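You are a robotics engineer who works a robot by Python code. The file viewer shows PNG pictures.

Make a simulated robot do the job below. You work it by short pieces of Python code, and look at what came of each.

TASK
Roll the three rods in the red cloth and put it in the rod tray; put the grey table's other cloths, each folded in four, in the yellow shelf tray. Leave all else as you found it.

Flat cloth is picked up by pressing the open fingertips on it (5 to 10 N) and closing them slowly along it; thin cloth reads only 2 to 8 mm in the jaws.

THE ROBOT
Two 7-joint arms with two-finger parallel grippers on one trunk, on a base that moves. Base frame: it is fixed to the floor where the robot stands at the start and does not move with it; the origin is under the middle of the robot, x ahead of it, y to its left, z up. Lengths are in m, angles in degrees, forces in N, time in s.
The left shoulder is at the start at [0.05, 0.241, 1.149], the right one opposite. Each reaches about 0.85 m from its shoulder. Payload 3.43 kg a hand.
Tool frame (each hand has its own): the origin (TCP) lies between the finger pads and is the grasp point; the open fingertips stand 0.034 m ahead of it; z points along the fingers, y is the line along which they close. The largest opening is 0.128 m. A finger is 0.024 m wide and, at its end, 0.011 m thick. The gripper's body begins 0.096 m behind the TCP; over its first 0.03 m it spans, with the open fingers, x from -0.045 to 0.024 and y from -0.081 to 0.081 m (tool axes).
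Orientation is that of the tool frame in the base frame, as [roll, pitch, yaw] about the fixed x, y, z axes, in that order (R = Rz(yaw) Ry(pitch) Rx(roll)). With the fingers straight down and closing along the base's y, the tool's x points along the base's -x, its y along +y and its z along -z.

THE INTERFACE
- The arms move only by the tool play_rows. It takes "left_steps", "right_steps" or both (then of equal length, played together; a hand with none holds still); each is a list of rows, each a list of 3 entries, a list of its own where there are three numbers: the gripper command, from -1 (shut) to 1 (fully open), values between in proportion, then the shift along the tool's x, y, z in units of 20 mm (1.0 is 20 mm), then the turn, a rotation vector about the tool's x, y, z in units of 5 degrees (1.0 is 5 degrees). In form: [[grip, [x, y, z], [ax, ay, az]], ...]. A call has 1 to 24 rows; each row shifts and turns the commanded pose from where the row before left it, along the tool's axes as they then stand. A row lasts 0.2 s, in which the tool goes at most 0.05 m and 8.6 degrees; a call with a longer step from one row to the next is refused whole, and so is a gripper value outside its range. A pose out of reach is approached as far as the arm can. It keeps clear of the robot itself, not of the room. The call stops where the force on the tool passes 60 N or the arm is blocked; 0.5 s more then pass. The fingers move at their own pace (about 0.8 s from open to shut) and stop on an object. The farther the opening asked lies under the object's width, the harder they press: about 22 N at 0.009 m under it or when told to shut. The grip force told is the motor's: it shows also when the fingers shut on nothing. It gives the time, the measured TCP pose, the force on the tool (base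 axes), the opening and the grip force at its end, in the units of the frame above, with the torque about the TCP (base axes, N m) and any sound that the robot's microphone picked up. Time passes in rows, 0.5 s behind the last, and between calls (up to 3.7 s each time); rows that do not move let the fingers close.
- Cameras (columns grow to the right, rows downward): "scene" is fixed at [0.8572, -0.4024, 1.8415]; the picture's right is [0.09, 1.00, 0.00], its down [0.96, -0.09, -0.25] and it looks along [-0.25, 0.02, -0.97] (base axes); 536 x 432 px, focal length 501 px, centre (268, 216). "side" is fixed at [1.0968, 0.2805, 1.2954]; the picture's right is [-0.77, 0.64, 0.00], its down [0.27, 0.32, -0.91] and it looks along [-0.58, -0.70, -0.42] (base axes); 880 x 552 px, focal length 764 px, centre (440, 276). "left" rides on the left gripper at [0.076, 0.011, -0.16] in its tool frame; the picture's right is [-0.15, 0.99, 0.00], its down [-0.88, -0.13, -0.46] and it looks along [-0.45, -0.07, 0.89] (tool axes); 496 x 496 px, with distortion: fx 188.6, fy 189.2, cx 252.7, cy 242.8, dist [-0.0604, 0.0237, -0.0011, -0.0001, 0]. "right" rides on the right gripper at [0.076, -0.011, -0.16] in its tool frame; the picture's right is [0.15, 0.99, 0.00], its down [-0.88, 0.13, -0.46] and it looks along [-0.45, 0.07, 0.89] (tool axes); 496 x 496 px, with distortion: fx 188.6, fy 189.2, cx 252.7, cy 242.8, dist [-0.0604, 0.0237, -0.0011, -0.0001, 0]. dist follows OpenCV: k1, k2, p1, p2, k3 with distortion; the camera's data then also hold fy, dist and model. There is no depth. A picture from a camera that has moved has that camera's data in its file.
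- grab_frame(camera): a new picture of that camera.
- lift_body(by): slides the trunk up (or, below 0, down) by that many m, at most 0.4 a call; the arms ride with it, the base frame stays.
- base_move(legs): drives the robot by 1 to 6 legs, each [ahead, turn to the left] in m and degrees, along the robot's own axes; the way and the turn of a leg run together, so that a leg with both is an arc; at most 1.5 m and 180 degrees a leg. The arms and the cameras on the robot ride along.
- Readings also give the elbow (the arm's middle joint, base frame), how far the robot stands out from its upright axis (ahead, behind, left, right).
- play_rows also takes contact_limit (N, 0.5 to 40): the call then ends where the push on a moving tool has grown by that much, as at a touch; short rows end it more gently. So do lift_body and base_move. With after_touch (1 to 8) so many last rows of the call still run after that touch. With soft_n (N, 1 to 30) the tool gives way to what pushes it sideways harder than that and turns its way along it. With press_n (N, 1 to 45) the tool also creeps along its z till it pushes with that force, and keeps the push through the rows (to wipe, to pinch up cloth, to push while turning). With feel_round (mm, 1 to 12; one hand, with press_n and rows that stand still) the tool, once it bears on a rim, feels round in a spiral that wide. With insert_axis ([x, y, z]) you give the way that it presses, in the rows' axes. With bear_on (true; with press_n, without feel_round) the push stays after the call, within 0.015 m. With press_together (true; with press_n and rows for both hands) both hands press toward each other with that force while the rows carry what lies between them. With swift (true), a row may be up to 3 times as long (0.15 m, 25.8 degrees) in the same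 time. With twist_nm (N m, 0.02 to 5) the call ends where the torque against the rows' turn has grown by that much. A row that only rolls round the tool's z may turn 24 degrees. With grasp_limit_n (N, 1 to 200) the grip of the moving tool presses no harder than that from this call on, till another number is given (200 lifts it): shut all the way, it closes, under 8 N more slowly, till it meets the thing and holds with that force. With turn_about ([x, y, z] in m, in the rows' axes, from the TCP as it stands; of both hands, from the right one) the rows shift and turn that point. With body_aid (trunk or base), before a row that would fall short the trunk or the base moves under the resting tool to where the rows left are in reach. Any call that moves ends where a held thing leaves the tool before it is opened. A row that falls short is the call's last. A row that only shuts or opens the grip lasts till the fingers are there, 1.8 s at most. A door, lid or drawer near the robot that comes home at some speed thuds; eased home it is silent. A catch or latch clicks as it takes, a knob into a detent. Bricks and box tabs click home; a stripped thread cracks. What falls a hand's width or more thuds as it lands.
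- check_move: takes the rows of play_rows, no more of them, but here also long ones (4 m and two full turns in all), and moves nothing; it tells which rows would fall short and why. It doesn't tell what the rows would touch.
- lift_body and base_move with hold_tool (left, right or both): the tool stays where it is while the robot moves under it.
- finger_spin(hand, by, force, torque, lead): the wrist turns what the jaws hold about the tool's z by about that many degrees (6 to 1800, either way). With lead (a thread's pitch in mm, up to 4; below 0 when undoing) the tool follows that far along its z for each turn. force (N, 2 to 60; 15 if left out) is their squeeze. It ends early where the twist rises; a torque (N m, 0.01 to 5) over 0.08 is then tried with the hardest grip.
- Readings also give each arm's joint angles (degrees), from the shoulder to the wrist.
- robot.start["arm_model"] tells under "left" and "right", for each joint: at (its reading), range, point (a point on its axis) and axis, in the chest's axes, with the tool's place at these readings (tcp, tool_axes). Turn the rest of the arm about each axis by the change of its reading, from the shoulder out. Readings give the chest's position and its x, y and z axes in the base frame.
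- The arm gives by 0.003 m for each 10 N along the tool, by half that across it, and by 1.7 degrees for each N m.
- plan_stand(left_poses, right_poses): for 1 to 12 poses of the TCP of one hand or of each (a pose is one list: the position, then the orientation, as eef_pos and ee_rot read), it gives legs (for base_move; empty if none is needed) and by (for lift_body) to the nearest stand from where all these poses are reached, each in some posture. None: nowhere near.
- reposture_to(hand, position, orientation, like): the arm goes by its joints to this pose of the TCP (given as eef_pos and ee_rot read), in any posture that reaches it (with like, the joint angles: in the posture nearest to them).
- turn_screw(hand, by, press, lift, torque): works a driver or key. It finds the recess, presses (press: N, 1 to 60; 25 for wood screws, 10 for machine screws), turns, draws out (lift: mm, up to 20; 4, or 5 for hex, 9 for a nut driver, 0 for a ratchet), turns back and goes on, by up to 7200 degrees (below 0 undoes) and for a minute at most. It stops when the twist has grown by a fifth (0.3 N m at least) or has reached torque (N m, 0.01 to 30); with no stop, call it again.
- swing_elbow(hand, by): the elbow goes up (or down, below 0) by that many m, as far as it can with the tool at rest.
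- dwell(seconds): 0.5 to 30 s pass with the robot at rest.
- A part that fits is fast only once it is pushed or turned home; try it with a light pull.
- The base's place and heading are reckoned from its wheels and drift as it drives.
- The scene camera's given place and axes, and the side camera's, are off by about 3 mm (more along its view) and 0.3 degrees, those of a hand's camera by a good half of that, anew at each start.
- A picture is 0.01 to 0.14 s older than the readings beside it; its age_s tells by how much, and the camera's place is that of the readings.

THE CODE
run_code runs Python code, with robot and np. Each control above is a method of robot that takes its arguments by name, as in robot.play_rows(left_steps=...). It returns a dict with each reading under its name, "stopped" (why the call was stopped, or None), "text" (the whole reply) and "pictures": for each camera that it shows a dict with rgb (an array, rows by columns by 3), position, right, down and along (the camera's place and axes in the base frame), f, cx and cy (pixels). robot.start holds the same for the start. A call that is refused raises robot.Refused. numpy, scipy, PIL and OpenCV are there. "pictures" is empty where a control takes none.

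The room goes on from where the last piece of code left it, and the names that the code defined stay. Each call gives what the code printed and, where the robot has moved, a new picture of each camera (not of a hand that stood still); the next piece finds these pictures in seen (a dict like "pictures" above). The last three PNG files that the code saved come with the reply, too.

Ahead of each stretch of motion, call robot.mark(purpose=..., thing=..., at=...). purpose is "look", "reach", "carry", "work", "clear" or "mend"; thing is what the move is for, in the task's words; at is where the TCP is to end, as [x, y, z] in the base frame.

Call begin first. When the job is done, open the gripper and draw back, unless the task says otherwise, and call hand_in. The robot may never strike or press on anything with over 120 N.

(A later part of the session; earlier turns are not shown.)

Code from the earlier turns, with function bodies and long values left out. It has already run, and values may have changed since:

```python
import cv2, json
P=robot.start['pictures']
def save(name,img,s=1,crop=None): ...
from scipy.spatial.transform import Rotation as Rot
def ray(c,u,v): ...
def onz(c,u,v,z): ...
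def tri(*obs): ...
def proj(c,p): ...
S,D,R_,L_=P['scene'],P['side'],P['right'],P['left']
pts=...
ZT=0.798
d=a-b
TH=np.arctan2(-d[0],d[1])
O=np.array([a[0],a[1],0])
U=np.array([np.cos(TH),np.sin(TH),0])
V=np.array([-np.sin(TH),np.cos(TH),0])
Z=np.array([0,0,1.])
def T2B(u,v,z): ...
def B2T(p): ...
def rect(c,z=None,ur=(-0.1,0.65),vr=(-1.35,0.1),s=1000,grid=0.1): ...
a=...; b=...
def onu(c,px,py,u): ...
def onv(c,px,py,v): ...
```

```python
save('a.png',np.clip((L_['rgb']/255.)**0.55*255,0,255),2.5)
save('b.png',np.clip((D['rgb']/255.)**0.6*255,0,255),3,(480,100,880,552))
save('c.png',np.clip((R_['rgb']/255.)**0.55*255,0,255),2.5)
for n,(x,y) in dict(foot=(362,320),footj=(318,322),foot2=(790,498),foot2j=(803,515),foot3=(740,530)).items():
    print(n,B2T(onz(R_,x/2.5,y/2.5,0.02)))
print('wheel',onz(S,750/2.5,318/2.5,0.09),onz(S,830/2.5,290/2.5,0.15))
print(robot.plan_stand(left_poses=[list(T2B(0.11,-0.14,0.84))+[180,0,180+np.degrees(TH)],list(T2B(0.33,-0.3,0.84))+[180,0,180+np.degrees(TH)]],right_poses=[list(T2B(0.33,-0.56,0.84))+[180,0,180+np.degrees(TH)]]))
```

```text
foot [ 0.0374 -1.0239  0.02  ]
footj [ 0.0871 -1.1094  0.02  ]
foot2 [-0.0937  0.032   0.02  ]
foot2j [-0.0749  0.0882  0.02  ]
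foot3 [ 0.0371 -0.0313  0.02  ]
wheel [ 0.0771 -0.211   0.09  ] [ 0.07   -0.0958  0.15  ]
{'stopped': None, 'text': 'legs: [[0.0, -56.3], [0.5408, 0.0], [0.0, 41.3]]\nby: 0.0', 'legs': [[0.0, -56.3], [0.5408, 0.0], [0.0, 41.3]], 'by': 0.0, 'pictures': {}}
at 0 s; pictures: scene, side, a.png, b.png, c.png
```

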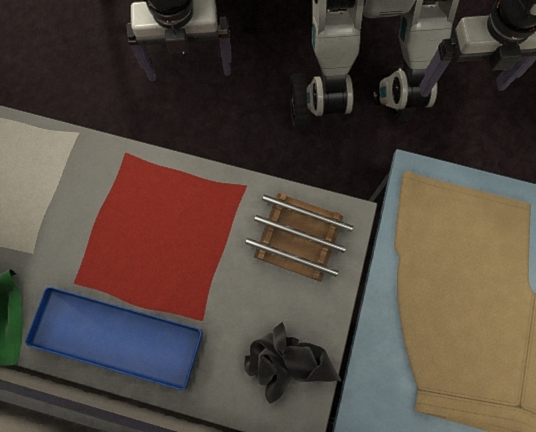

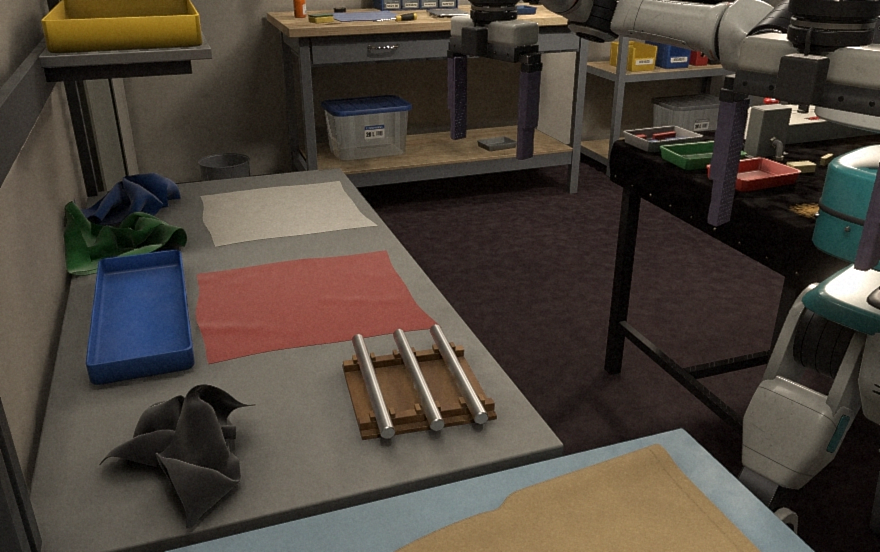

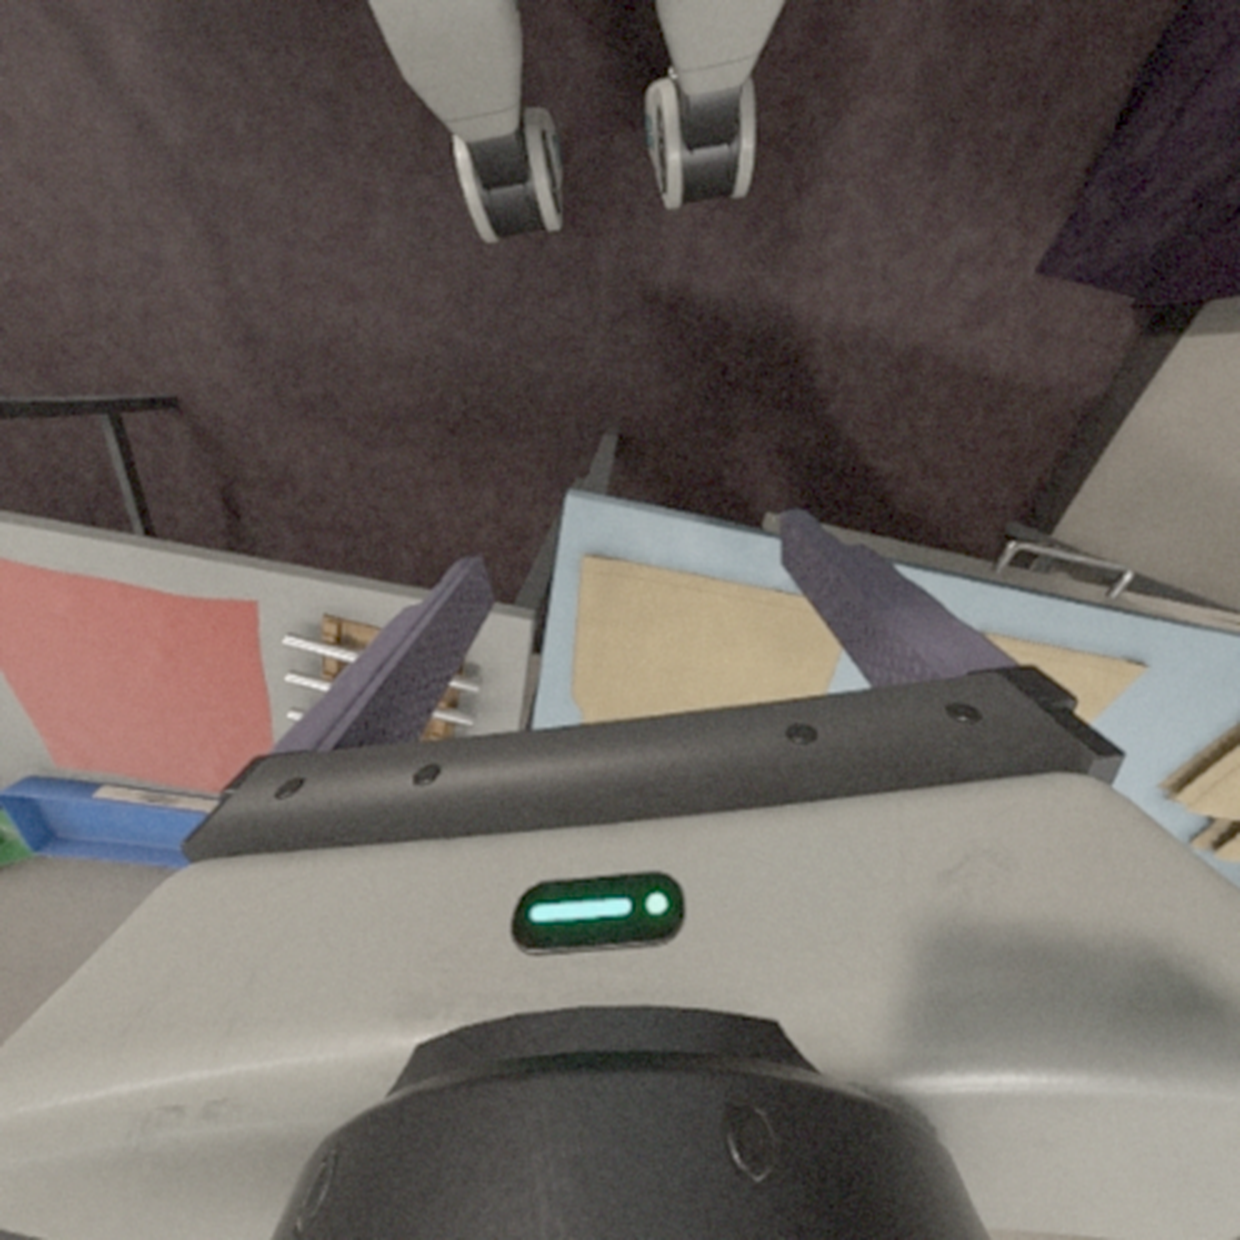

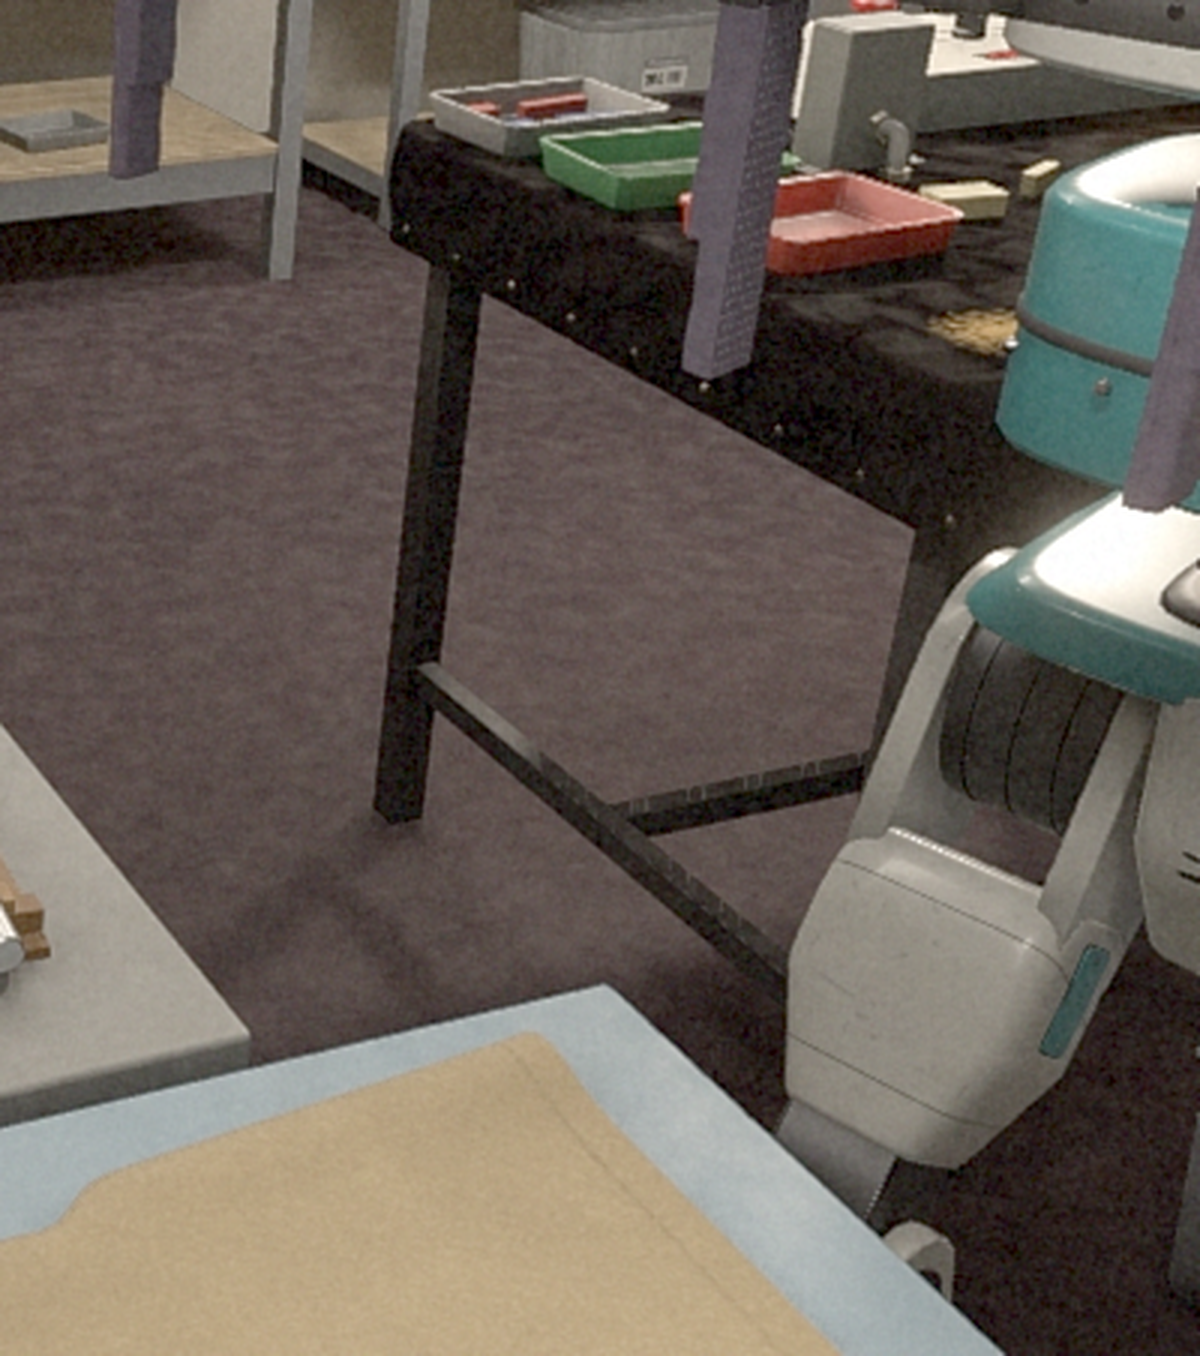

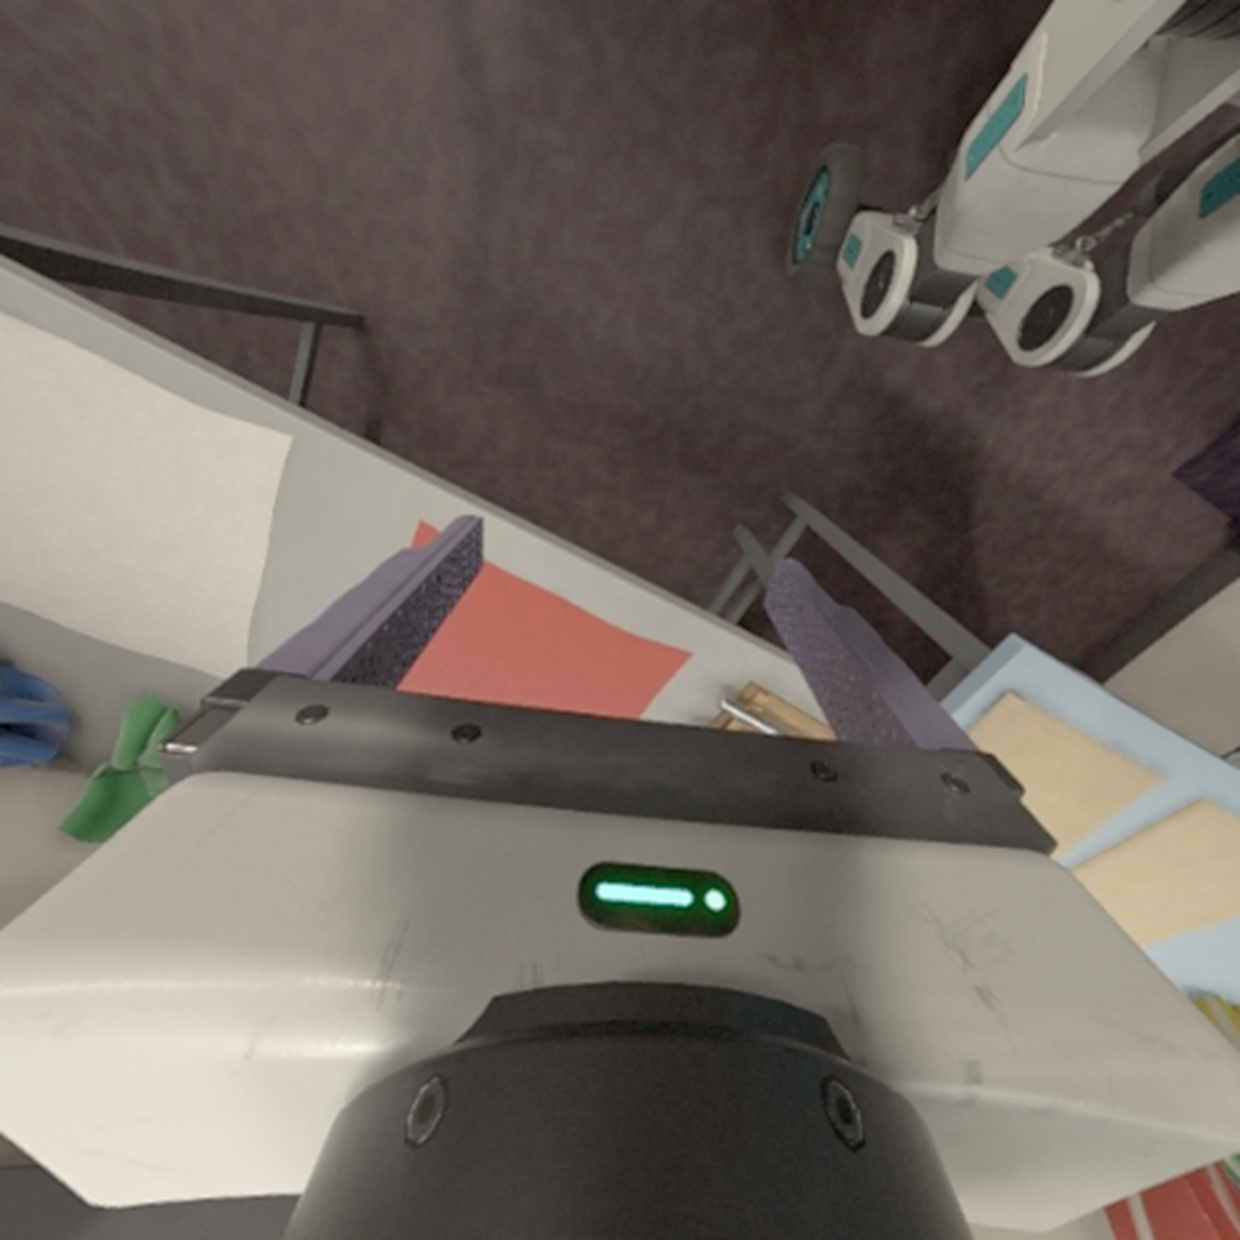

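```python
p=onz(D,480+397/3,100+820/3,0);print('black leg',p,B2T(p))
for z in (0.15,0.2): print('crossbar',B2T(onz(D,480+425/3,100+675/3,z)),B2T(onz(D,480+785/3,100+980/3,z)))
for z in (0.7,0.75,0.8): print('top corner',B2T(onz(D,480+405/3,100+125/3,z)))
for z in (0.6,0.65,0.7): print('skirt',B2T(onz(D,480+392/3,100+240/3,z)),B2T(onz(D,480+912/3,100+530/3,z)))
print('knee',tri((S,830/2.5,288/2.5),(L_,520/2.5,236/2.5)),tri((S,835/2.5,190/2.5),(D,480+850/3,100+1140/3)))
o,d=ray(D,480+1000/3,100+420/3); print('trunk',[o+d*t for t in (1.0,1.05,1.1,1.15)])
o,d=ray(D,480+968/3,100+600/3); print('hip',[o+d*t for t in (1.1,1.15,1.2,1.25)])
AM=robot.start['arm_model']
def fk(h,q,full=False):
    m=AM[h];Rm=np.eye(3);t=np.zeros(3);ps=[];ax=[]
    for i in range(7):
        a=np.array(m['axis'][i]);a=a/np.linalg.norm(a);p=np.array(m['point'][i])
        ps.append(Rm@p+t);ax.append(Rm@a)
        th=np.radians(q[i]-m['at'][i]);K=np.array([[0,-a[2],a[1]],[a[2],0,-a[0]],[-a[1],a[0],0]])
        r=np.eye(3)+np.sin(th)*K+(1-np.cos(th))*K@K
        t=Rm@(p-r@p)+t;Rm=Rm@r
    P_=Rm@np.array(m['tcp'])+t;Ro=Rm@np.array(m['tool_axes']).T
    return (P_,Ro,np.array(ps),np.array(ax)) if full else (P_,Ro)
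for h in ('left','right'):
    q=AM[h]['at'];_,_,ps,_=fk(h,q,True);print(h,np.linalg.norm(ps[3]-ps[1]),np.linalg.norm(ps[5]-ps[3]),np.linalg.norm(ps[5]-np.array(AM[h]['tcp'])))
    for e in (2,20,40):
        q2=list(q);q2[3]=e;_,_,ps,_=fk(h,q2,True);print(e,np.linalg.norm(ps[5]-ps[1]))
r=robot.check_move(left_steps=[[1,[-5,0,5],[0,0,0]]]);print(r)
```

```text
black leg [-0.6479 -0.9516  0.    ] [-0.8724 -1.1881  0.    ]
crossbar [-0.9097 -1.2214  0.15  ] [-0.9064 -0.6578  0.15  ]
crossbar [-0.8555 -1.143   0.2   ] [-0.8523 -0.604   0.2   ]
top corner [-0.912  -1.3643  0.7   ]
top corner [-0.8074 -1.2014  0.75  ]
top corner [-0.7029 -1.0386  0.8   ]
skirt [-0.8763 -1.3119  0.6   ] [-0.8702 -0.5883  0.6   ]
skirt [-0.7894 -1.1762  0.65  ] [-0.7837 -0.5047  0.65  ]
skirt [-0.7024 -1.0405  0.7   ] [-0.6972 -0.421   0.7   ]
knee (array([ 0.1666, -0.138 ,  0.3724]), np.float64(0.004473293406515737)) (array([ 0.0944, -0.131 ,  0.4933]), np.float64(0.007437757912778834))
trunk [array([ 0.2258, -0.0755,  0.9568]), array([ 0.1823, -0.0933,  0.9399]), array([ 0.1387, -0.1111,  0.9229]), array([ 0.0952, -0.1289,  0.906 ])]
hip [array([ 0.1647, -0.0973,  0.8499]), array([ 0.1223, -0.1144,  0.8296]), array([ 0.08  , -0.1316,  0.8094]), array([ 0.0376, -0.1488,  0.7891])]
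left 0.31058662237771933 0.3007204349557908 0.2360000847457475
2 0.6105955101597916
20 0.6076920953643676
40 0.5869367399715306
right 0.3107230921576316 0.3006607057797876 0.23600004237287753
2 0.6106778232519011
20 0.607755640413331
40 0.5869778073953578
{'stopped': None, 'text': 'every row is in reach', 'every row is in reach': '', 'pictures': {}}
at 0 s; pictures: scene, side
```

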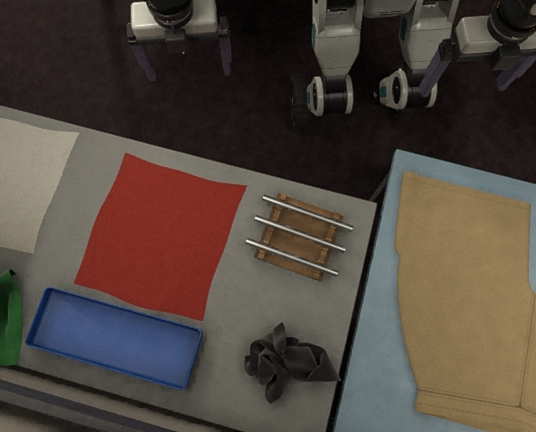

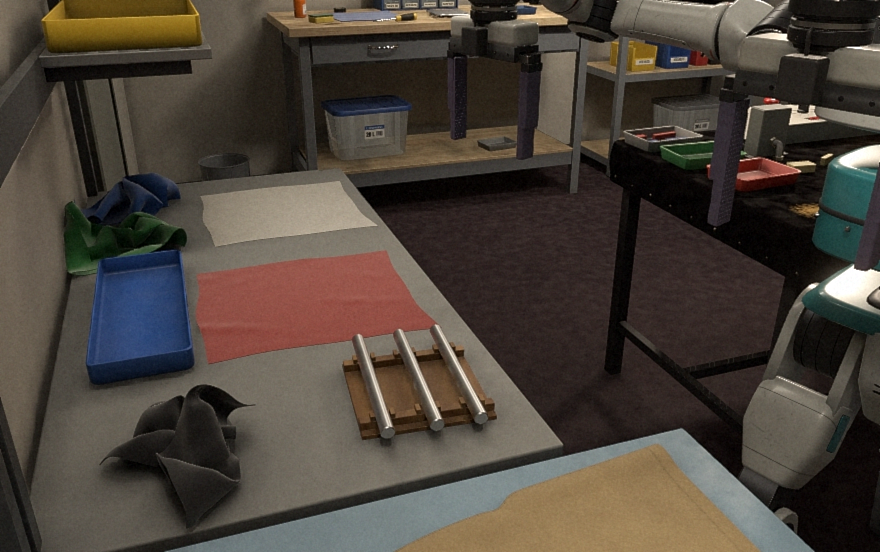

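```python
import time
from scipy.optimize import fsolve, least_squares
def sim(legs,x=(-0.5971,-0.0703,20.41-0.3),n=20):
    u,v,h=x;out=[]
    for d,a in legs:
        for i in range(n):
            h+=a/n/2;u+=d/n*np.cos(np.radians(h));v+=d/n*np.sin(np.radians(h));h+=a/n/2;out.append((u,v,h))
    return np.array(out)
def mk(x): return [[0.16,x[0]],[x[1],0],[0.08,-x[0]-20.11]]
x=fsolve(lambda x:sim(mk(x))[-1,:2]-[-0.235,-0.50],[-80,0.35]);legs=mk(x);print(legs)
tr=sim(legs)
for n,(a,b) in dict(rh=(0.35,-0.59),re=(0.07,-0.6),lh=(0.48,0),le=(0.34,0.32),back=(-0.28,0),hipL=(0.12,0.17),whL=(0.1,0.25)).items():
    h=np.radians(tr[:,2]);u=tr[:,0]+a*np.cos(h)-b*np.sin(h);v=tr[:,1]+a*np.sin(h)+b*np.cos(h)
    print(n,np.c_[u,v][::6].round(2).tolist())
```

```text
[[0.16, np.float64(-84.2274585900277)], [np.float64(0.3720253083737457), 0], [0.08, np.float64(64.1174585900277)]]
rh [[-0.09, -0.54], [-0.29, -0.7], [-0.55, -0.77], [-0.8, -0.72], [-0.8, -0.78], [-0.75, -0.88], [-0.7, -0.98], [-0.57, -1.1], [-0.33, -1.17], [-0.08, -1.16]]
re [[-0.36, -0.63], [-0.57, -0.67], [-0.78, -0.62], [-0.95, -0.48], [-0.93, -0.53], [-0.88, -0.63], [-0.83, -0.73], [-0.74, -0.88], [-0.57, -1.02], [-0.35, -1.09]]
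lh [[-0.13, 0.06], [-0.07, -0.14], [-0.1, -0.36], [-0.22, -0.53], [-0.21, -0.64], [-0.16, -0.74], [-0.11, -0.84], [-0.01, -0.86], [0.12, -0.76], [0.21, -0.63]]
le [[-0.35, 0.33], [-0.15, 0.2], [-0.04, -0.01], [-0.02, -0.25], [0.02, -0.37], [0.06, -0.48], [0.11, -0.58], [0.16, -0.56], [0.19, -0.42], [0.16, -0.28]]
back [[-0.86, -0.14], [-0.82, -0.02], [-0.73, 0.08], [-0.61, 0.12], [-0.54, 0.04], [-0.49, -0.06], [-0.45, -0.16], [-0.46, -0.24], [-0.5, -0.33], [-0.52, -0.42]]
hipL [[-0.52, 0.13], [-0.4, 0.08], [-0.3, -0.01], [-0.26, -0.14], [-0.22, -0.24], [-0.17, -0.34], [-0.12, -0.44], [-0.09, -0.47], [-0.08, -0.42], [-0.09, -0.37]]
whL [[-0.56, 0.2], [-0.4, 0.17], [-0.27, 0.07], [-0.2, -0.08], [-0.15, -0.19], [-0.1, -0.29], [-0.06, -0.39], [-0.03, -0.41], [-0.05, -0.34], [-0.09, -0.28]]
at 0 s; pictures: none, as the robot has not moved
```

```python
x=fsolve(lambda x:sim(mk(x))[-1,:2]-[-0.245,-0.50],[-80,0.35]);legs=[[float(a),float(b)] for a,b in mk(x)];print(legs)
robot.mark(purpose='reach',thing='rods and red cloth on the grey table',at=[float(a) for a in T2B(0.195,-0.51,1.063)])
t0=time.time()
ST=robot.base_move(legs=legs)
print(ST['text'],time.time()-t0)
```

```text
[[0.16, -85.3252087152771], [0.3667971653527609, 0.0], [0.08, 65.2152087152771]]
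t: 8.8
left_eef_pos: [0.5775, -0.6917, 1.0629]
left_ee_rot: [-180.0, 0.0, 159.4]
left_wrist_force: [-1.1, 1.8, -0.1]
left_ft_torque: [-0.3, -0.14, -0.11]
left_finger_gap: 0.128
left_grip_force: 0.0
left_joint angles: [108.6, 8.4, -86.8, 81.2, -72.5, 98.4, -105.4]
left_elbow: [0.586, -0.395, 1.249]
right_eef_pos: [0.3222, -1.1197, 1.0345]
right_ee_rot: [-180.0, 0.0, 159.4]
right_wrist_force: [-0.5, -0.4, -0.2]
right_ft_torque: [0.27, 0.09, 0.14]
right_finger_gap: 0.128
right_grip_force: 0.1
right_joint angles: [154.7, 88.0, -133.9, 101.3, 96.1, -110.0, 13.5]
right_elbow: [0.046, -1.065, 1.166]
trunk travel left (down, up): [-0.321, 0.08]
robot x, y, heading: [0.1712, -0.5254, -20.8]
stands out: [0.48, 0.28, 0.32, 0.6]
chest position: [0.1704, -0.5244, 1.1494]
chest axes: [[0.9362, -0.3515, 0.0002], [0.3515, 0.9362, 0.0003], [-0.0002, -0.0002, 1.0]] 6.377834796905518
at 9 s; pictures: scene, right, left, side
```

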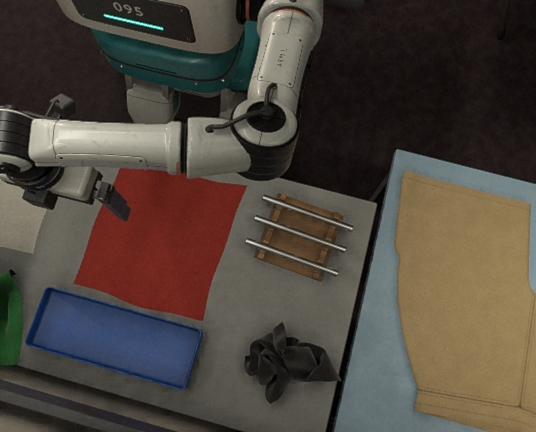

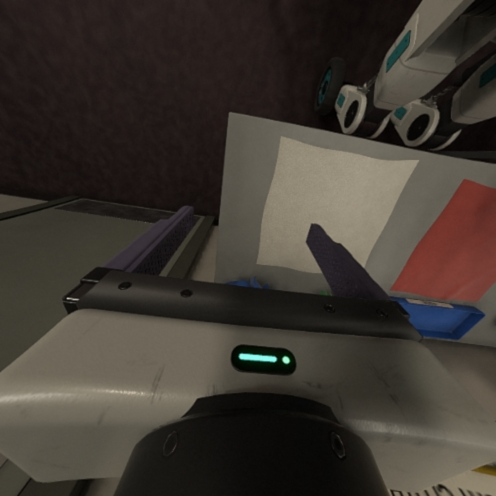

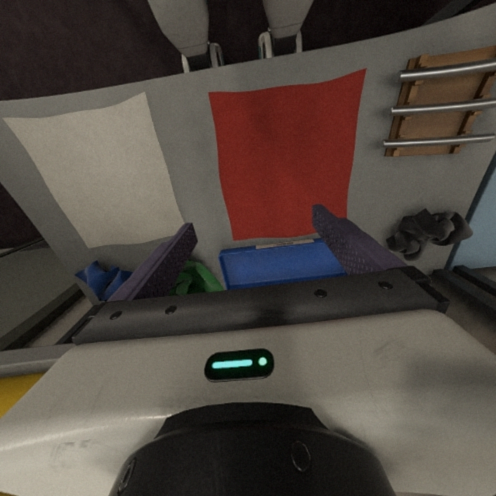

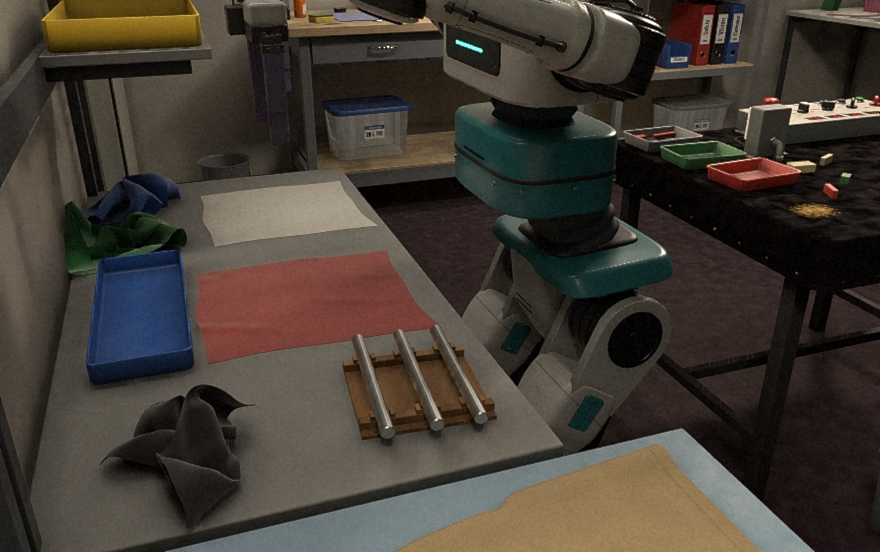

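```python
P1={k:v for k,v in seen.items()}
save('a.png',P1['left']['rgb'],3.5,(0,0,496,330))
save('b.png',P1['right']['rgb'],5,(196,90,496,360))
save('c.png',np.vstack([rect(P1['left'],ur=(-0.05,0.55),vr=(-1.15,0.05)),rect(P1['right'],ur=(-0.05,0.55),vr=(-1.15,0.05))]))
```

```text
at 9 s; pictures: a.png, b.png, c.png
```

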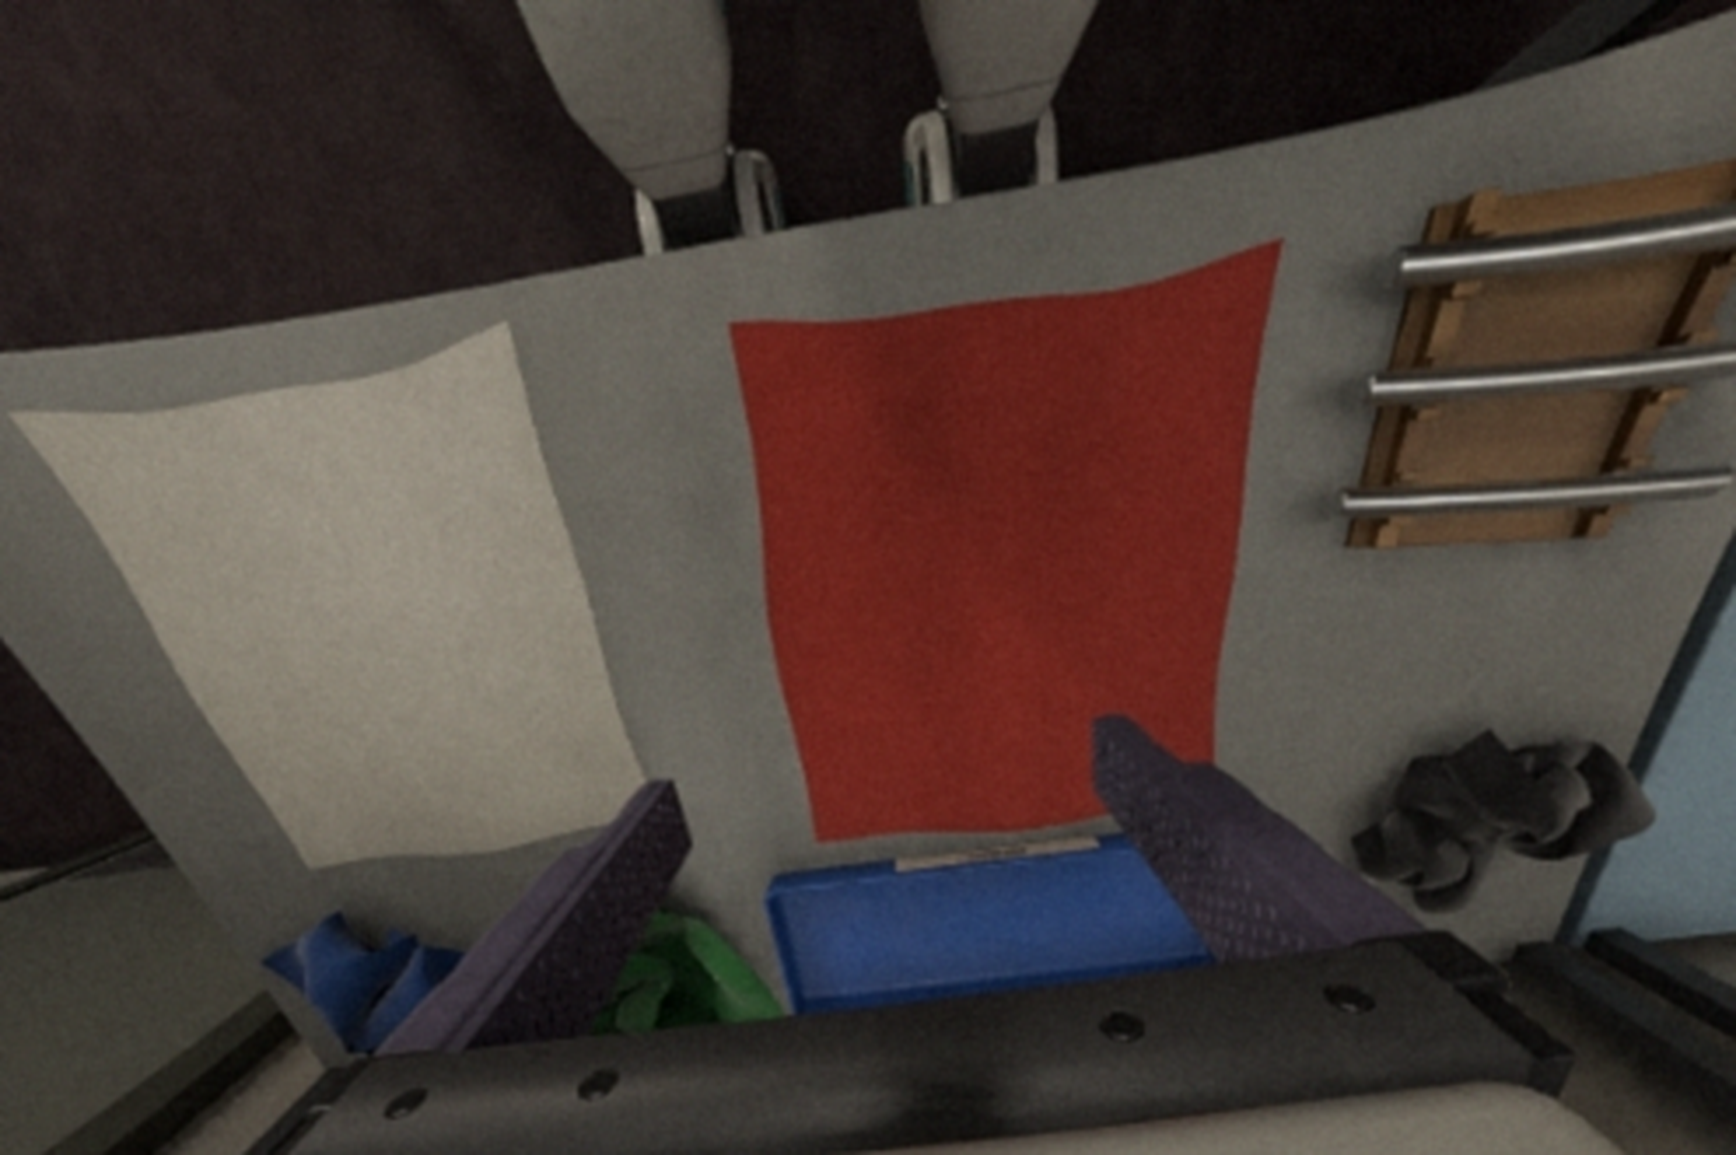

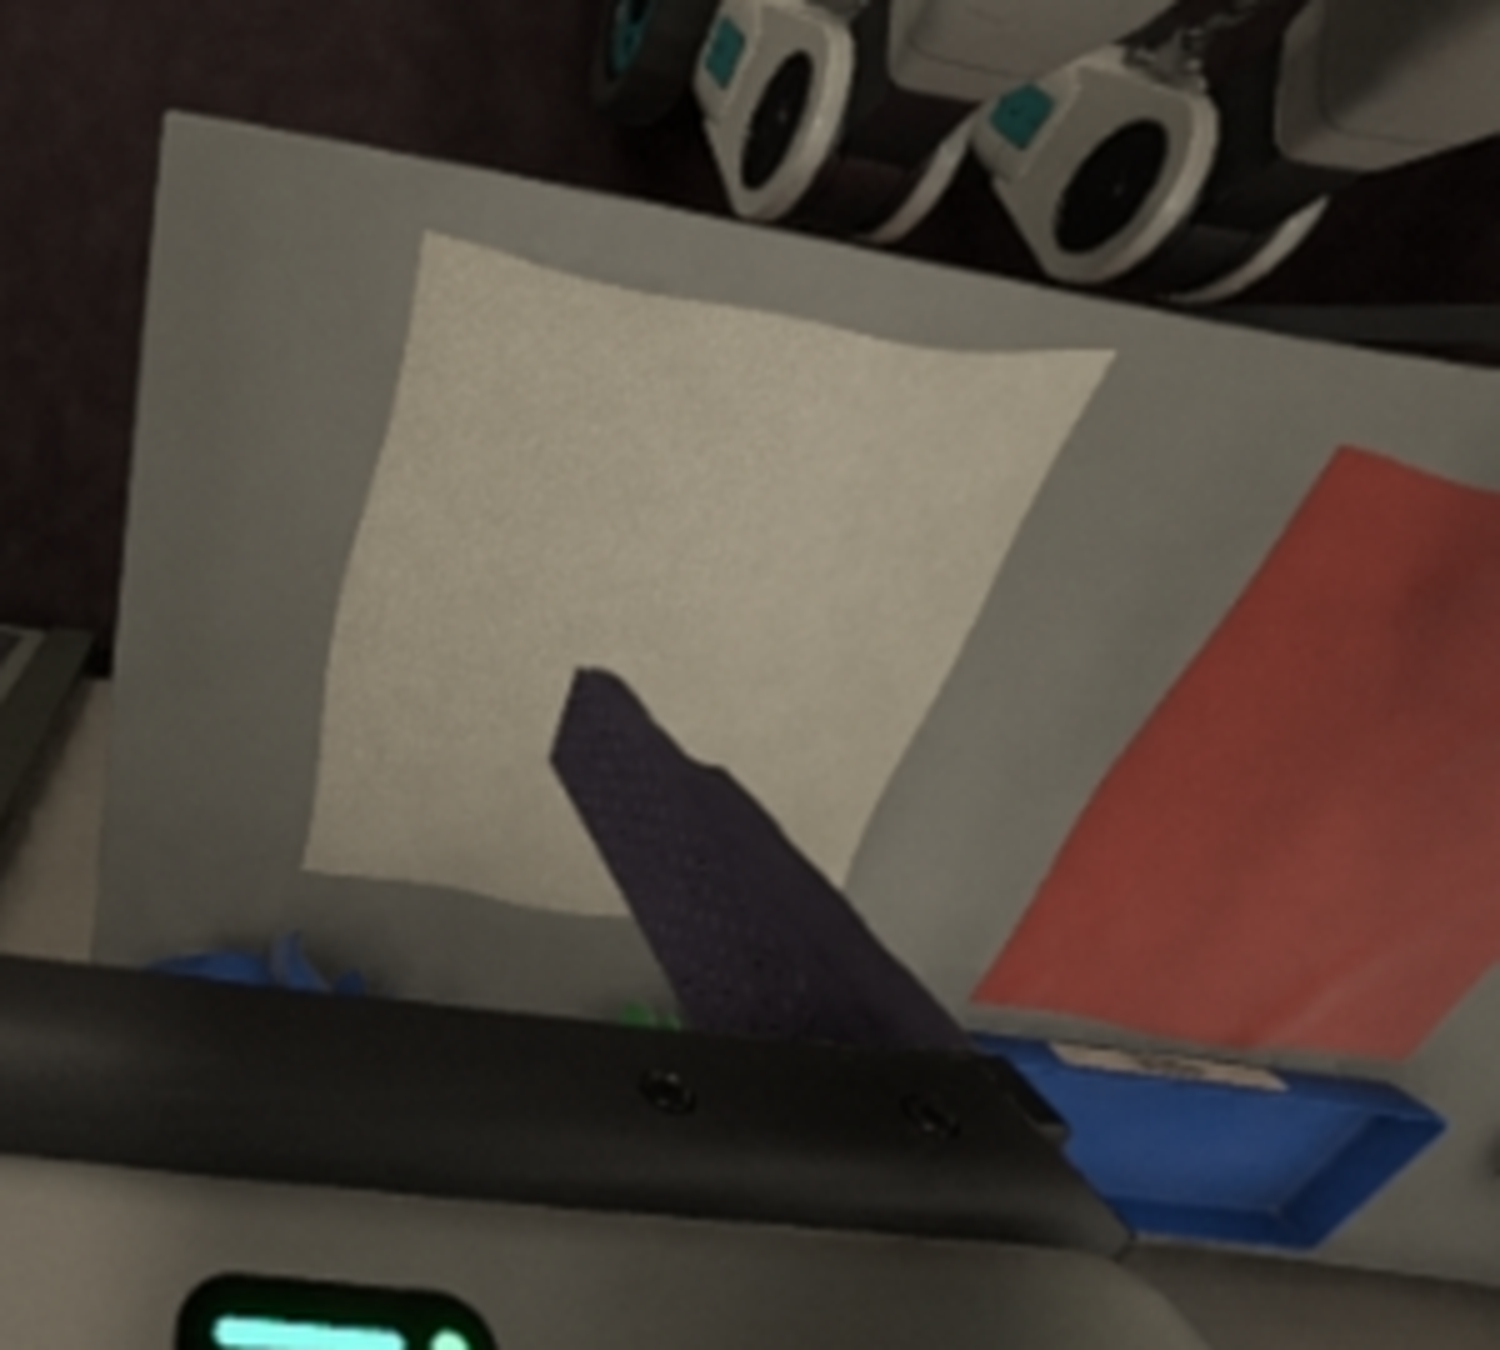

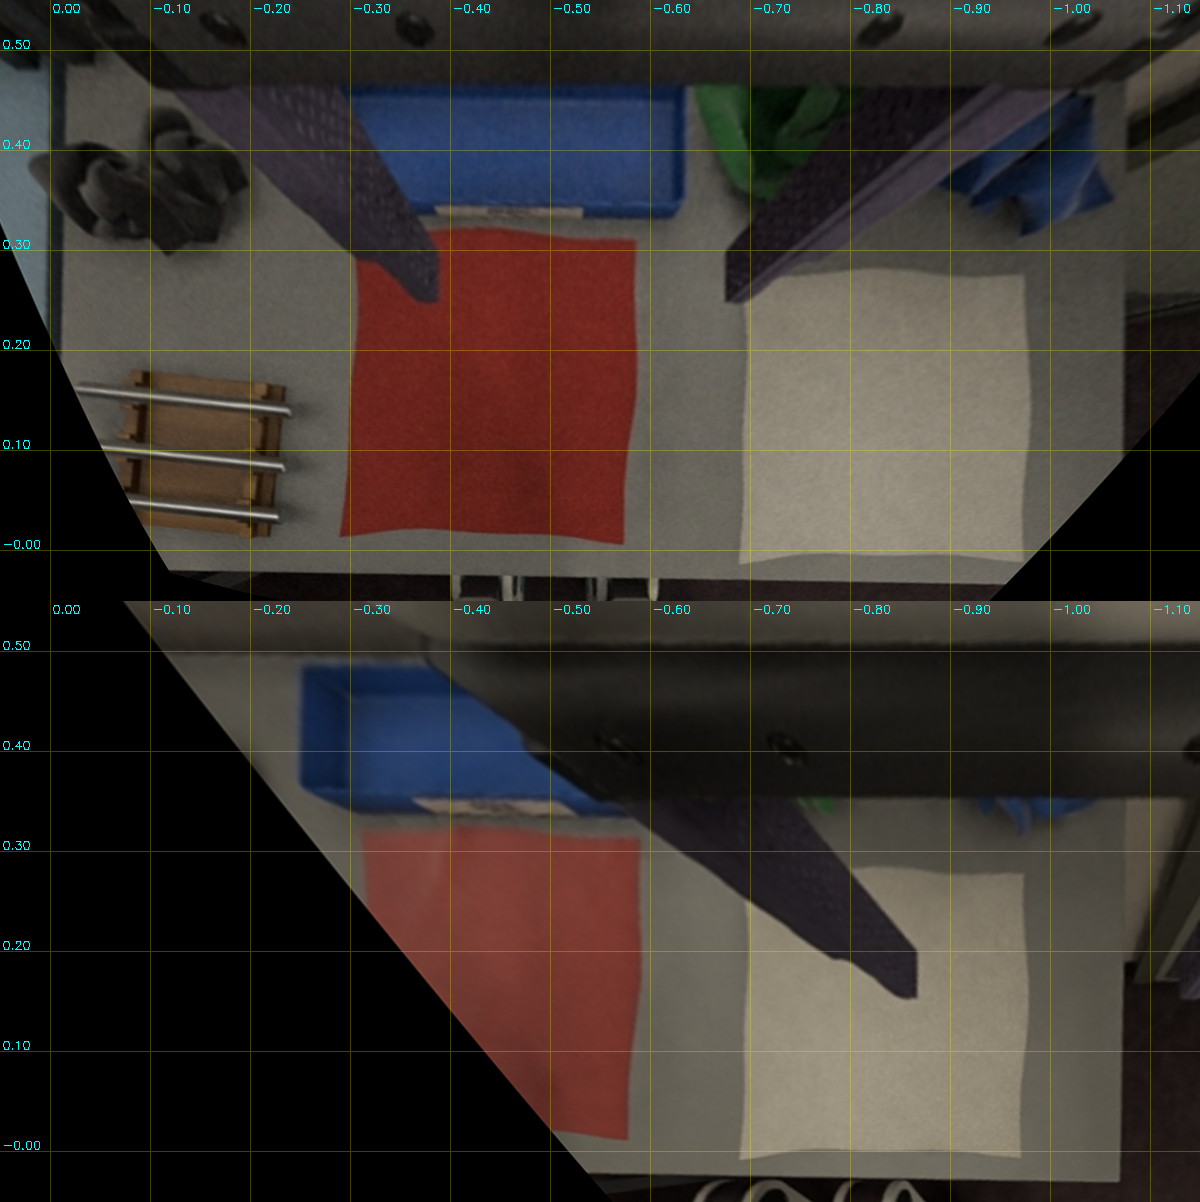

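```python
def RM(e): return Rot.from_euler('xyz',e,degrees=True).as_matrix()
def camx(c,Rm,t):
    c=dict(c);c['position']=Rm@np.array(c['position'])+t
    for k in ('right','down','along'): c[k]=Rm@np.array(c[k])
    return c
def camd(c,x):
    B=np.c_[c['right'],c['down'],c['along']];B2=B@Rot.from_rotvec(x[3:]).as_matrix()
    c=dict(c);c['position']=np.array(c['position'])+B@x[:3];c['right'],c['down'],c['along']=B2.T
    return c
obs=[] # cam,point,u,v
for k,(a,b) in pts.items():
    if k.startswith(('red','white','table','rod')):
        obs+= [('S',k,a[0]/2.5,a[1]/2.5),('D',k,b[0]/2,b[1]/2)]
obs+=[('D','white near right',681/2,363/2),('D','white far right',401/2,392/2),('D','table near right',684/2,339/2)]
for k,(x,y) in {'red near right':(730,322),'red near left':(1284,237),'red far right':(817,842),'white near left':(509,321),'white near right':(8,412),'white far right':(310,868),'rod1 R':(1402,266),'rod2 R':(1370,389),'rod3 R':(1343,505),'rod3 L':(1728,481)}.items(): obs.append(('L1',k,x/3.5,y/3.5))
for k,(x,y) in {'red near right':(1340,444),'red far right':(969,1002),'red far left':(1408,1060),'white near left':(1117,350),'white near right':(425,230),'white far right':(302,870),'table near right':(165,109)}.items(): obs.append(('R1',k,196+x/5,90+y/5))
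for k,(x,y) in {'red near right':(420,519),'red near left':(693,654),'white near left':(293,436)}.items(): obs.append(('R0',k,x/2.5,y/2.5))
for k,(x,y) in {'red near left':(258,601)}.items(): obs.append(('L0',k,x/2.5,y/2.5))
def tool2b(st,h,p): return np.array(st[h+'_eef_pos'])+RM(st[h+'_ee_rot'])@np.array(p)
fobs=[('L1',tool2b(ST,'left',p),x/3.5,y/3.5) for p,(x,y) in [((.012,-.064,.034),(672,781)),((-.012,-.064,.034),(691,845)),((.012,.064,.034),(1092,722)),((-.012,.064,.034),(1093,785))]]
fobs+=[('R1',tool2b(ST,'right',p),196+x/5,90+y/5) for p,(x,y) in [((.012,.064,.034),(578,668)),((-.012,.064,.034),(551,760))]]
fobs+=[('R1',tool2b(ST,'right',p),x/2.5,y/2.5) for p,(x,y) in [((.012,-.064,.034),(482,517)),((-.012,-.064,.034),(483,562))]]
fobs0=[('S',tool2b(robot.start,'right',(-.012,.064,.034)),563/2.5,188/2.5)]
for c,p,x,y in fobs: print(c,proj(P1['left' if c=='L1' else 'right'],p),x,y)
names=sorted({o[1] for o in obs})
def cams(x):
    Rm=Rot.from_euler('z',x[26]).as_matrix();t=np.array([x[24],x[25],0])
    return dict(S=camx(camd(S,x[0:6]),Rm,t),D=camx(camd(D,x[6:12]),Rm,t),L0=camx(camd(L_,x[12:18]),Rm,t),R0=camx(camd(R_,x[18:24]),Rm,t),L1=camd(P1['left'],x[12:18]),R1=camd(P1['right'],x[18:24]))
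C0=cams(np.zeros(28))
X0=np.r_[np.zeros(27),0.798,np.concatenate([tri(*[(C0[c],u,v) for c,k,u,v in obs if k==n])[0] for n in names])]
def res(x,pr=False):
    C=cams(x);Q=dict(zip(names,x[28:].reshape(-1,3)));r=[]
    for c,k,u,v in obs:
        e=proj(C[c],Q[k])[0]-[u,v];r+=list(e/(1.0 if k.startswith('rod') else 0.5))
        if pr and np.abs(e).max()>0.8: print(c,k,e)
    for c,p,u,v in fobs:
        e=proj(C[c],p)[0]-[u,v];r+=list(e/1.0)
        if pr: print('f',c,e)
    for k in names:
        if k.startswith(('red','white')): r.append((Q[k][2]-x[27]-0.001)/0.0005)
        if k.startswith('table'): r.append((Q[k][2]-x[27]+0.001)/0.001)
    for i,s in ((0,1),(6,1),(12,.6),(18,.6)): r+=list(x[i:i+6]/(s*np.array([.003,.003,.005,.005,.005,.005])))
    return np.array(r)
sol=least_squares(res,X0,loss='soft_l1');XC=sol.x;res(XC,True);print(XC[:24].reshape(4,6),XC[24:28])
Q=dict(zip(names,XC[28:].reshape(-1,3)))
a,b=Q['table near left'],Q['table near right'];d=a-b;TH=np.arctan2(-d[0],d[1]);print(np.degrees(TH))
O=np.array([a[0],a[1],0]);U=np.array([np.cos(TH),np.sin(TH),0]);V=np.array([-np.sin(TH),np.cos(TH),0]);ZT=XC[27]
for k in names: print(k,B2T(Q[k]))
print('chest',B2T(ST['chest position']))
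def fix(name,c):
    x=XC;Rm=Rot.from_euler('z',x[26]).as_matrix();t=np.array([x[24],x[25],0])
    if name=='scene': return camx(camd(c,x[0:6]),Rm,t)
    if name=='side': return camx(camd(c,x[6:12]),Rm,t)
    return camd(c,x[12:18] if name=='left' else x[18:24])
```

```text
L1 [[193.6504 223.1725]] 192.0 223.14285714285714
L1 [[199.5354 242.4522]] 197.42857142857142 241.42857142857142
L1 [[311.0144 206.6162]] 312.0 206.28571428571428
L1 [[311.2236 227.5151]] 312.2857142857143 224.28571428571428
R1 [[312.9186 222.5006]] 311.6 223.6
R1 [[306.9618 241.8532]] 306.2 242.0
R1 [[195.3378 205.7591]] 192.8 206.8
R1 [[195.0818 226.7289]] 193.2 224.8
D red near right [-1.0152 -0.3644]
D red near left [2.3577 1.2212]
D white near left [1.2243 0.3018]
S rod1 L [-0.3232  0.8291]
D table near right [-0.8677 -0.6705]
f L1 [ 0.0447 -1.0462]
f L1 [0.7109 0.3756]
f L1 [ 0.123  -1.0658]
f L1 [-0.0351  2.3524]
f R1 [-0.3172 -0.7089]
f R1 [-0.808   0.2328]
f R1 [ 0.7569 -0.6012]
f R1 [0.1714 2.38  ]
[[ 0.0006 -0.0007 -0.0023  0.0001  0.0018 -0.0001]
 [-0.0005  0.0036 -0.0026  0.001  -0.004  -0.0002]
 [ 0.0005 -0.0001  0.0045 -0.0038 -0.0007 -0.0009]
 [ 0.0012 -0.0004  0.0002  0.0004  0.0031  0.0007]] [-0.0122  0.0031 -0.0166  0.7965]
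-21.368989115088116
red far left [ 0.3393 -0.2901  0.7974]
red far right [ 0.3369 -0.5716  0.7974]
red near left [ 0.0371 -0.2829  0.7978]
red near right [ 0.0337 -0.5642  0.7971]
rod1 L [ 0.0762 -0.0413  0.8203]
rod1 R [ 0.0603 -0.2388  0.8221]
rod2 L [ 0.1241 -0.0458  0.8197]
rod2 R [ 0.1076 -0.2434  0.8219]
rod3 L [ 0.177  -0.0482  0.8216]
rod3 R [ 0.1604 -0.2478  0.8222]
table near left [0.     0.     0.7955]
table near right [ 0.     -1.0594  0.7943]
white far left [ 0.3016 -0.6782  0.7976]
white far right [ 0.3086 -0.9579  0.7976]
white near left [ 0.0169 -0.6788  0.7978]
white near right [ 0.0234 -0.9605  0.7976]
chest [-0.2315 -0.4985  1.1494]
at 9 s; pictures: none, as the robot has not moved
```

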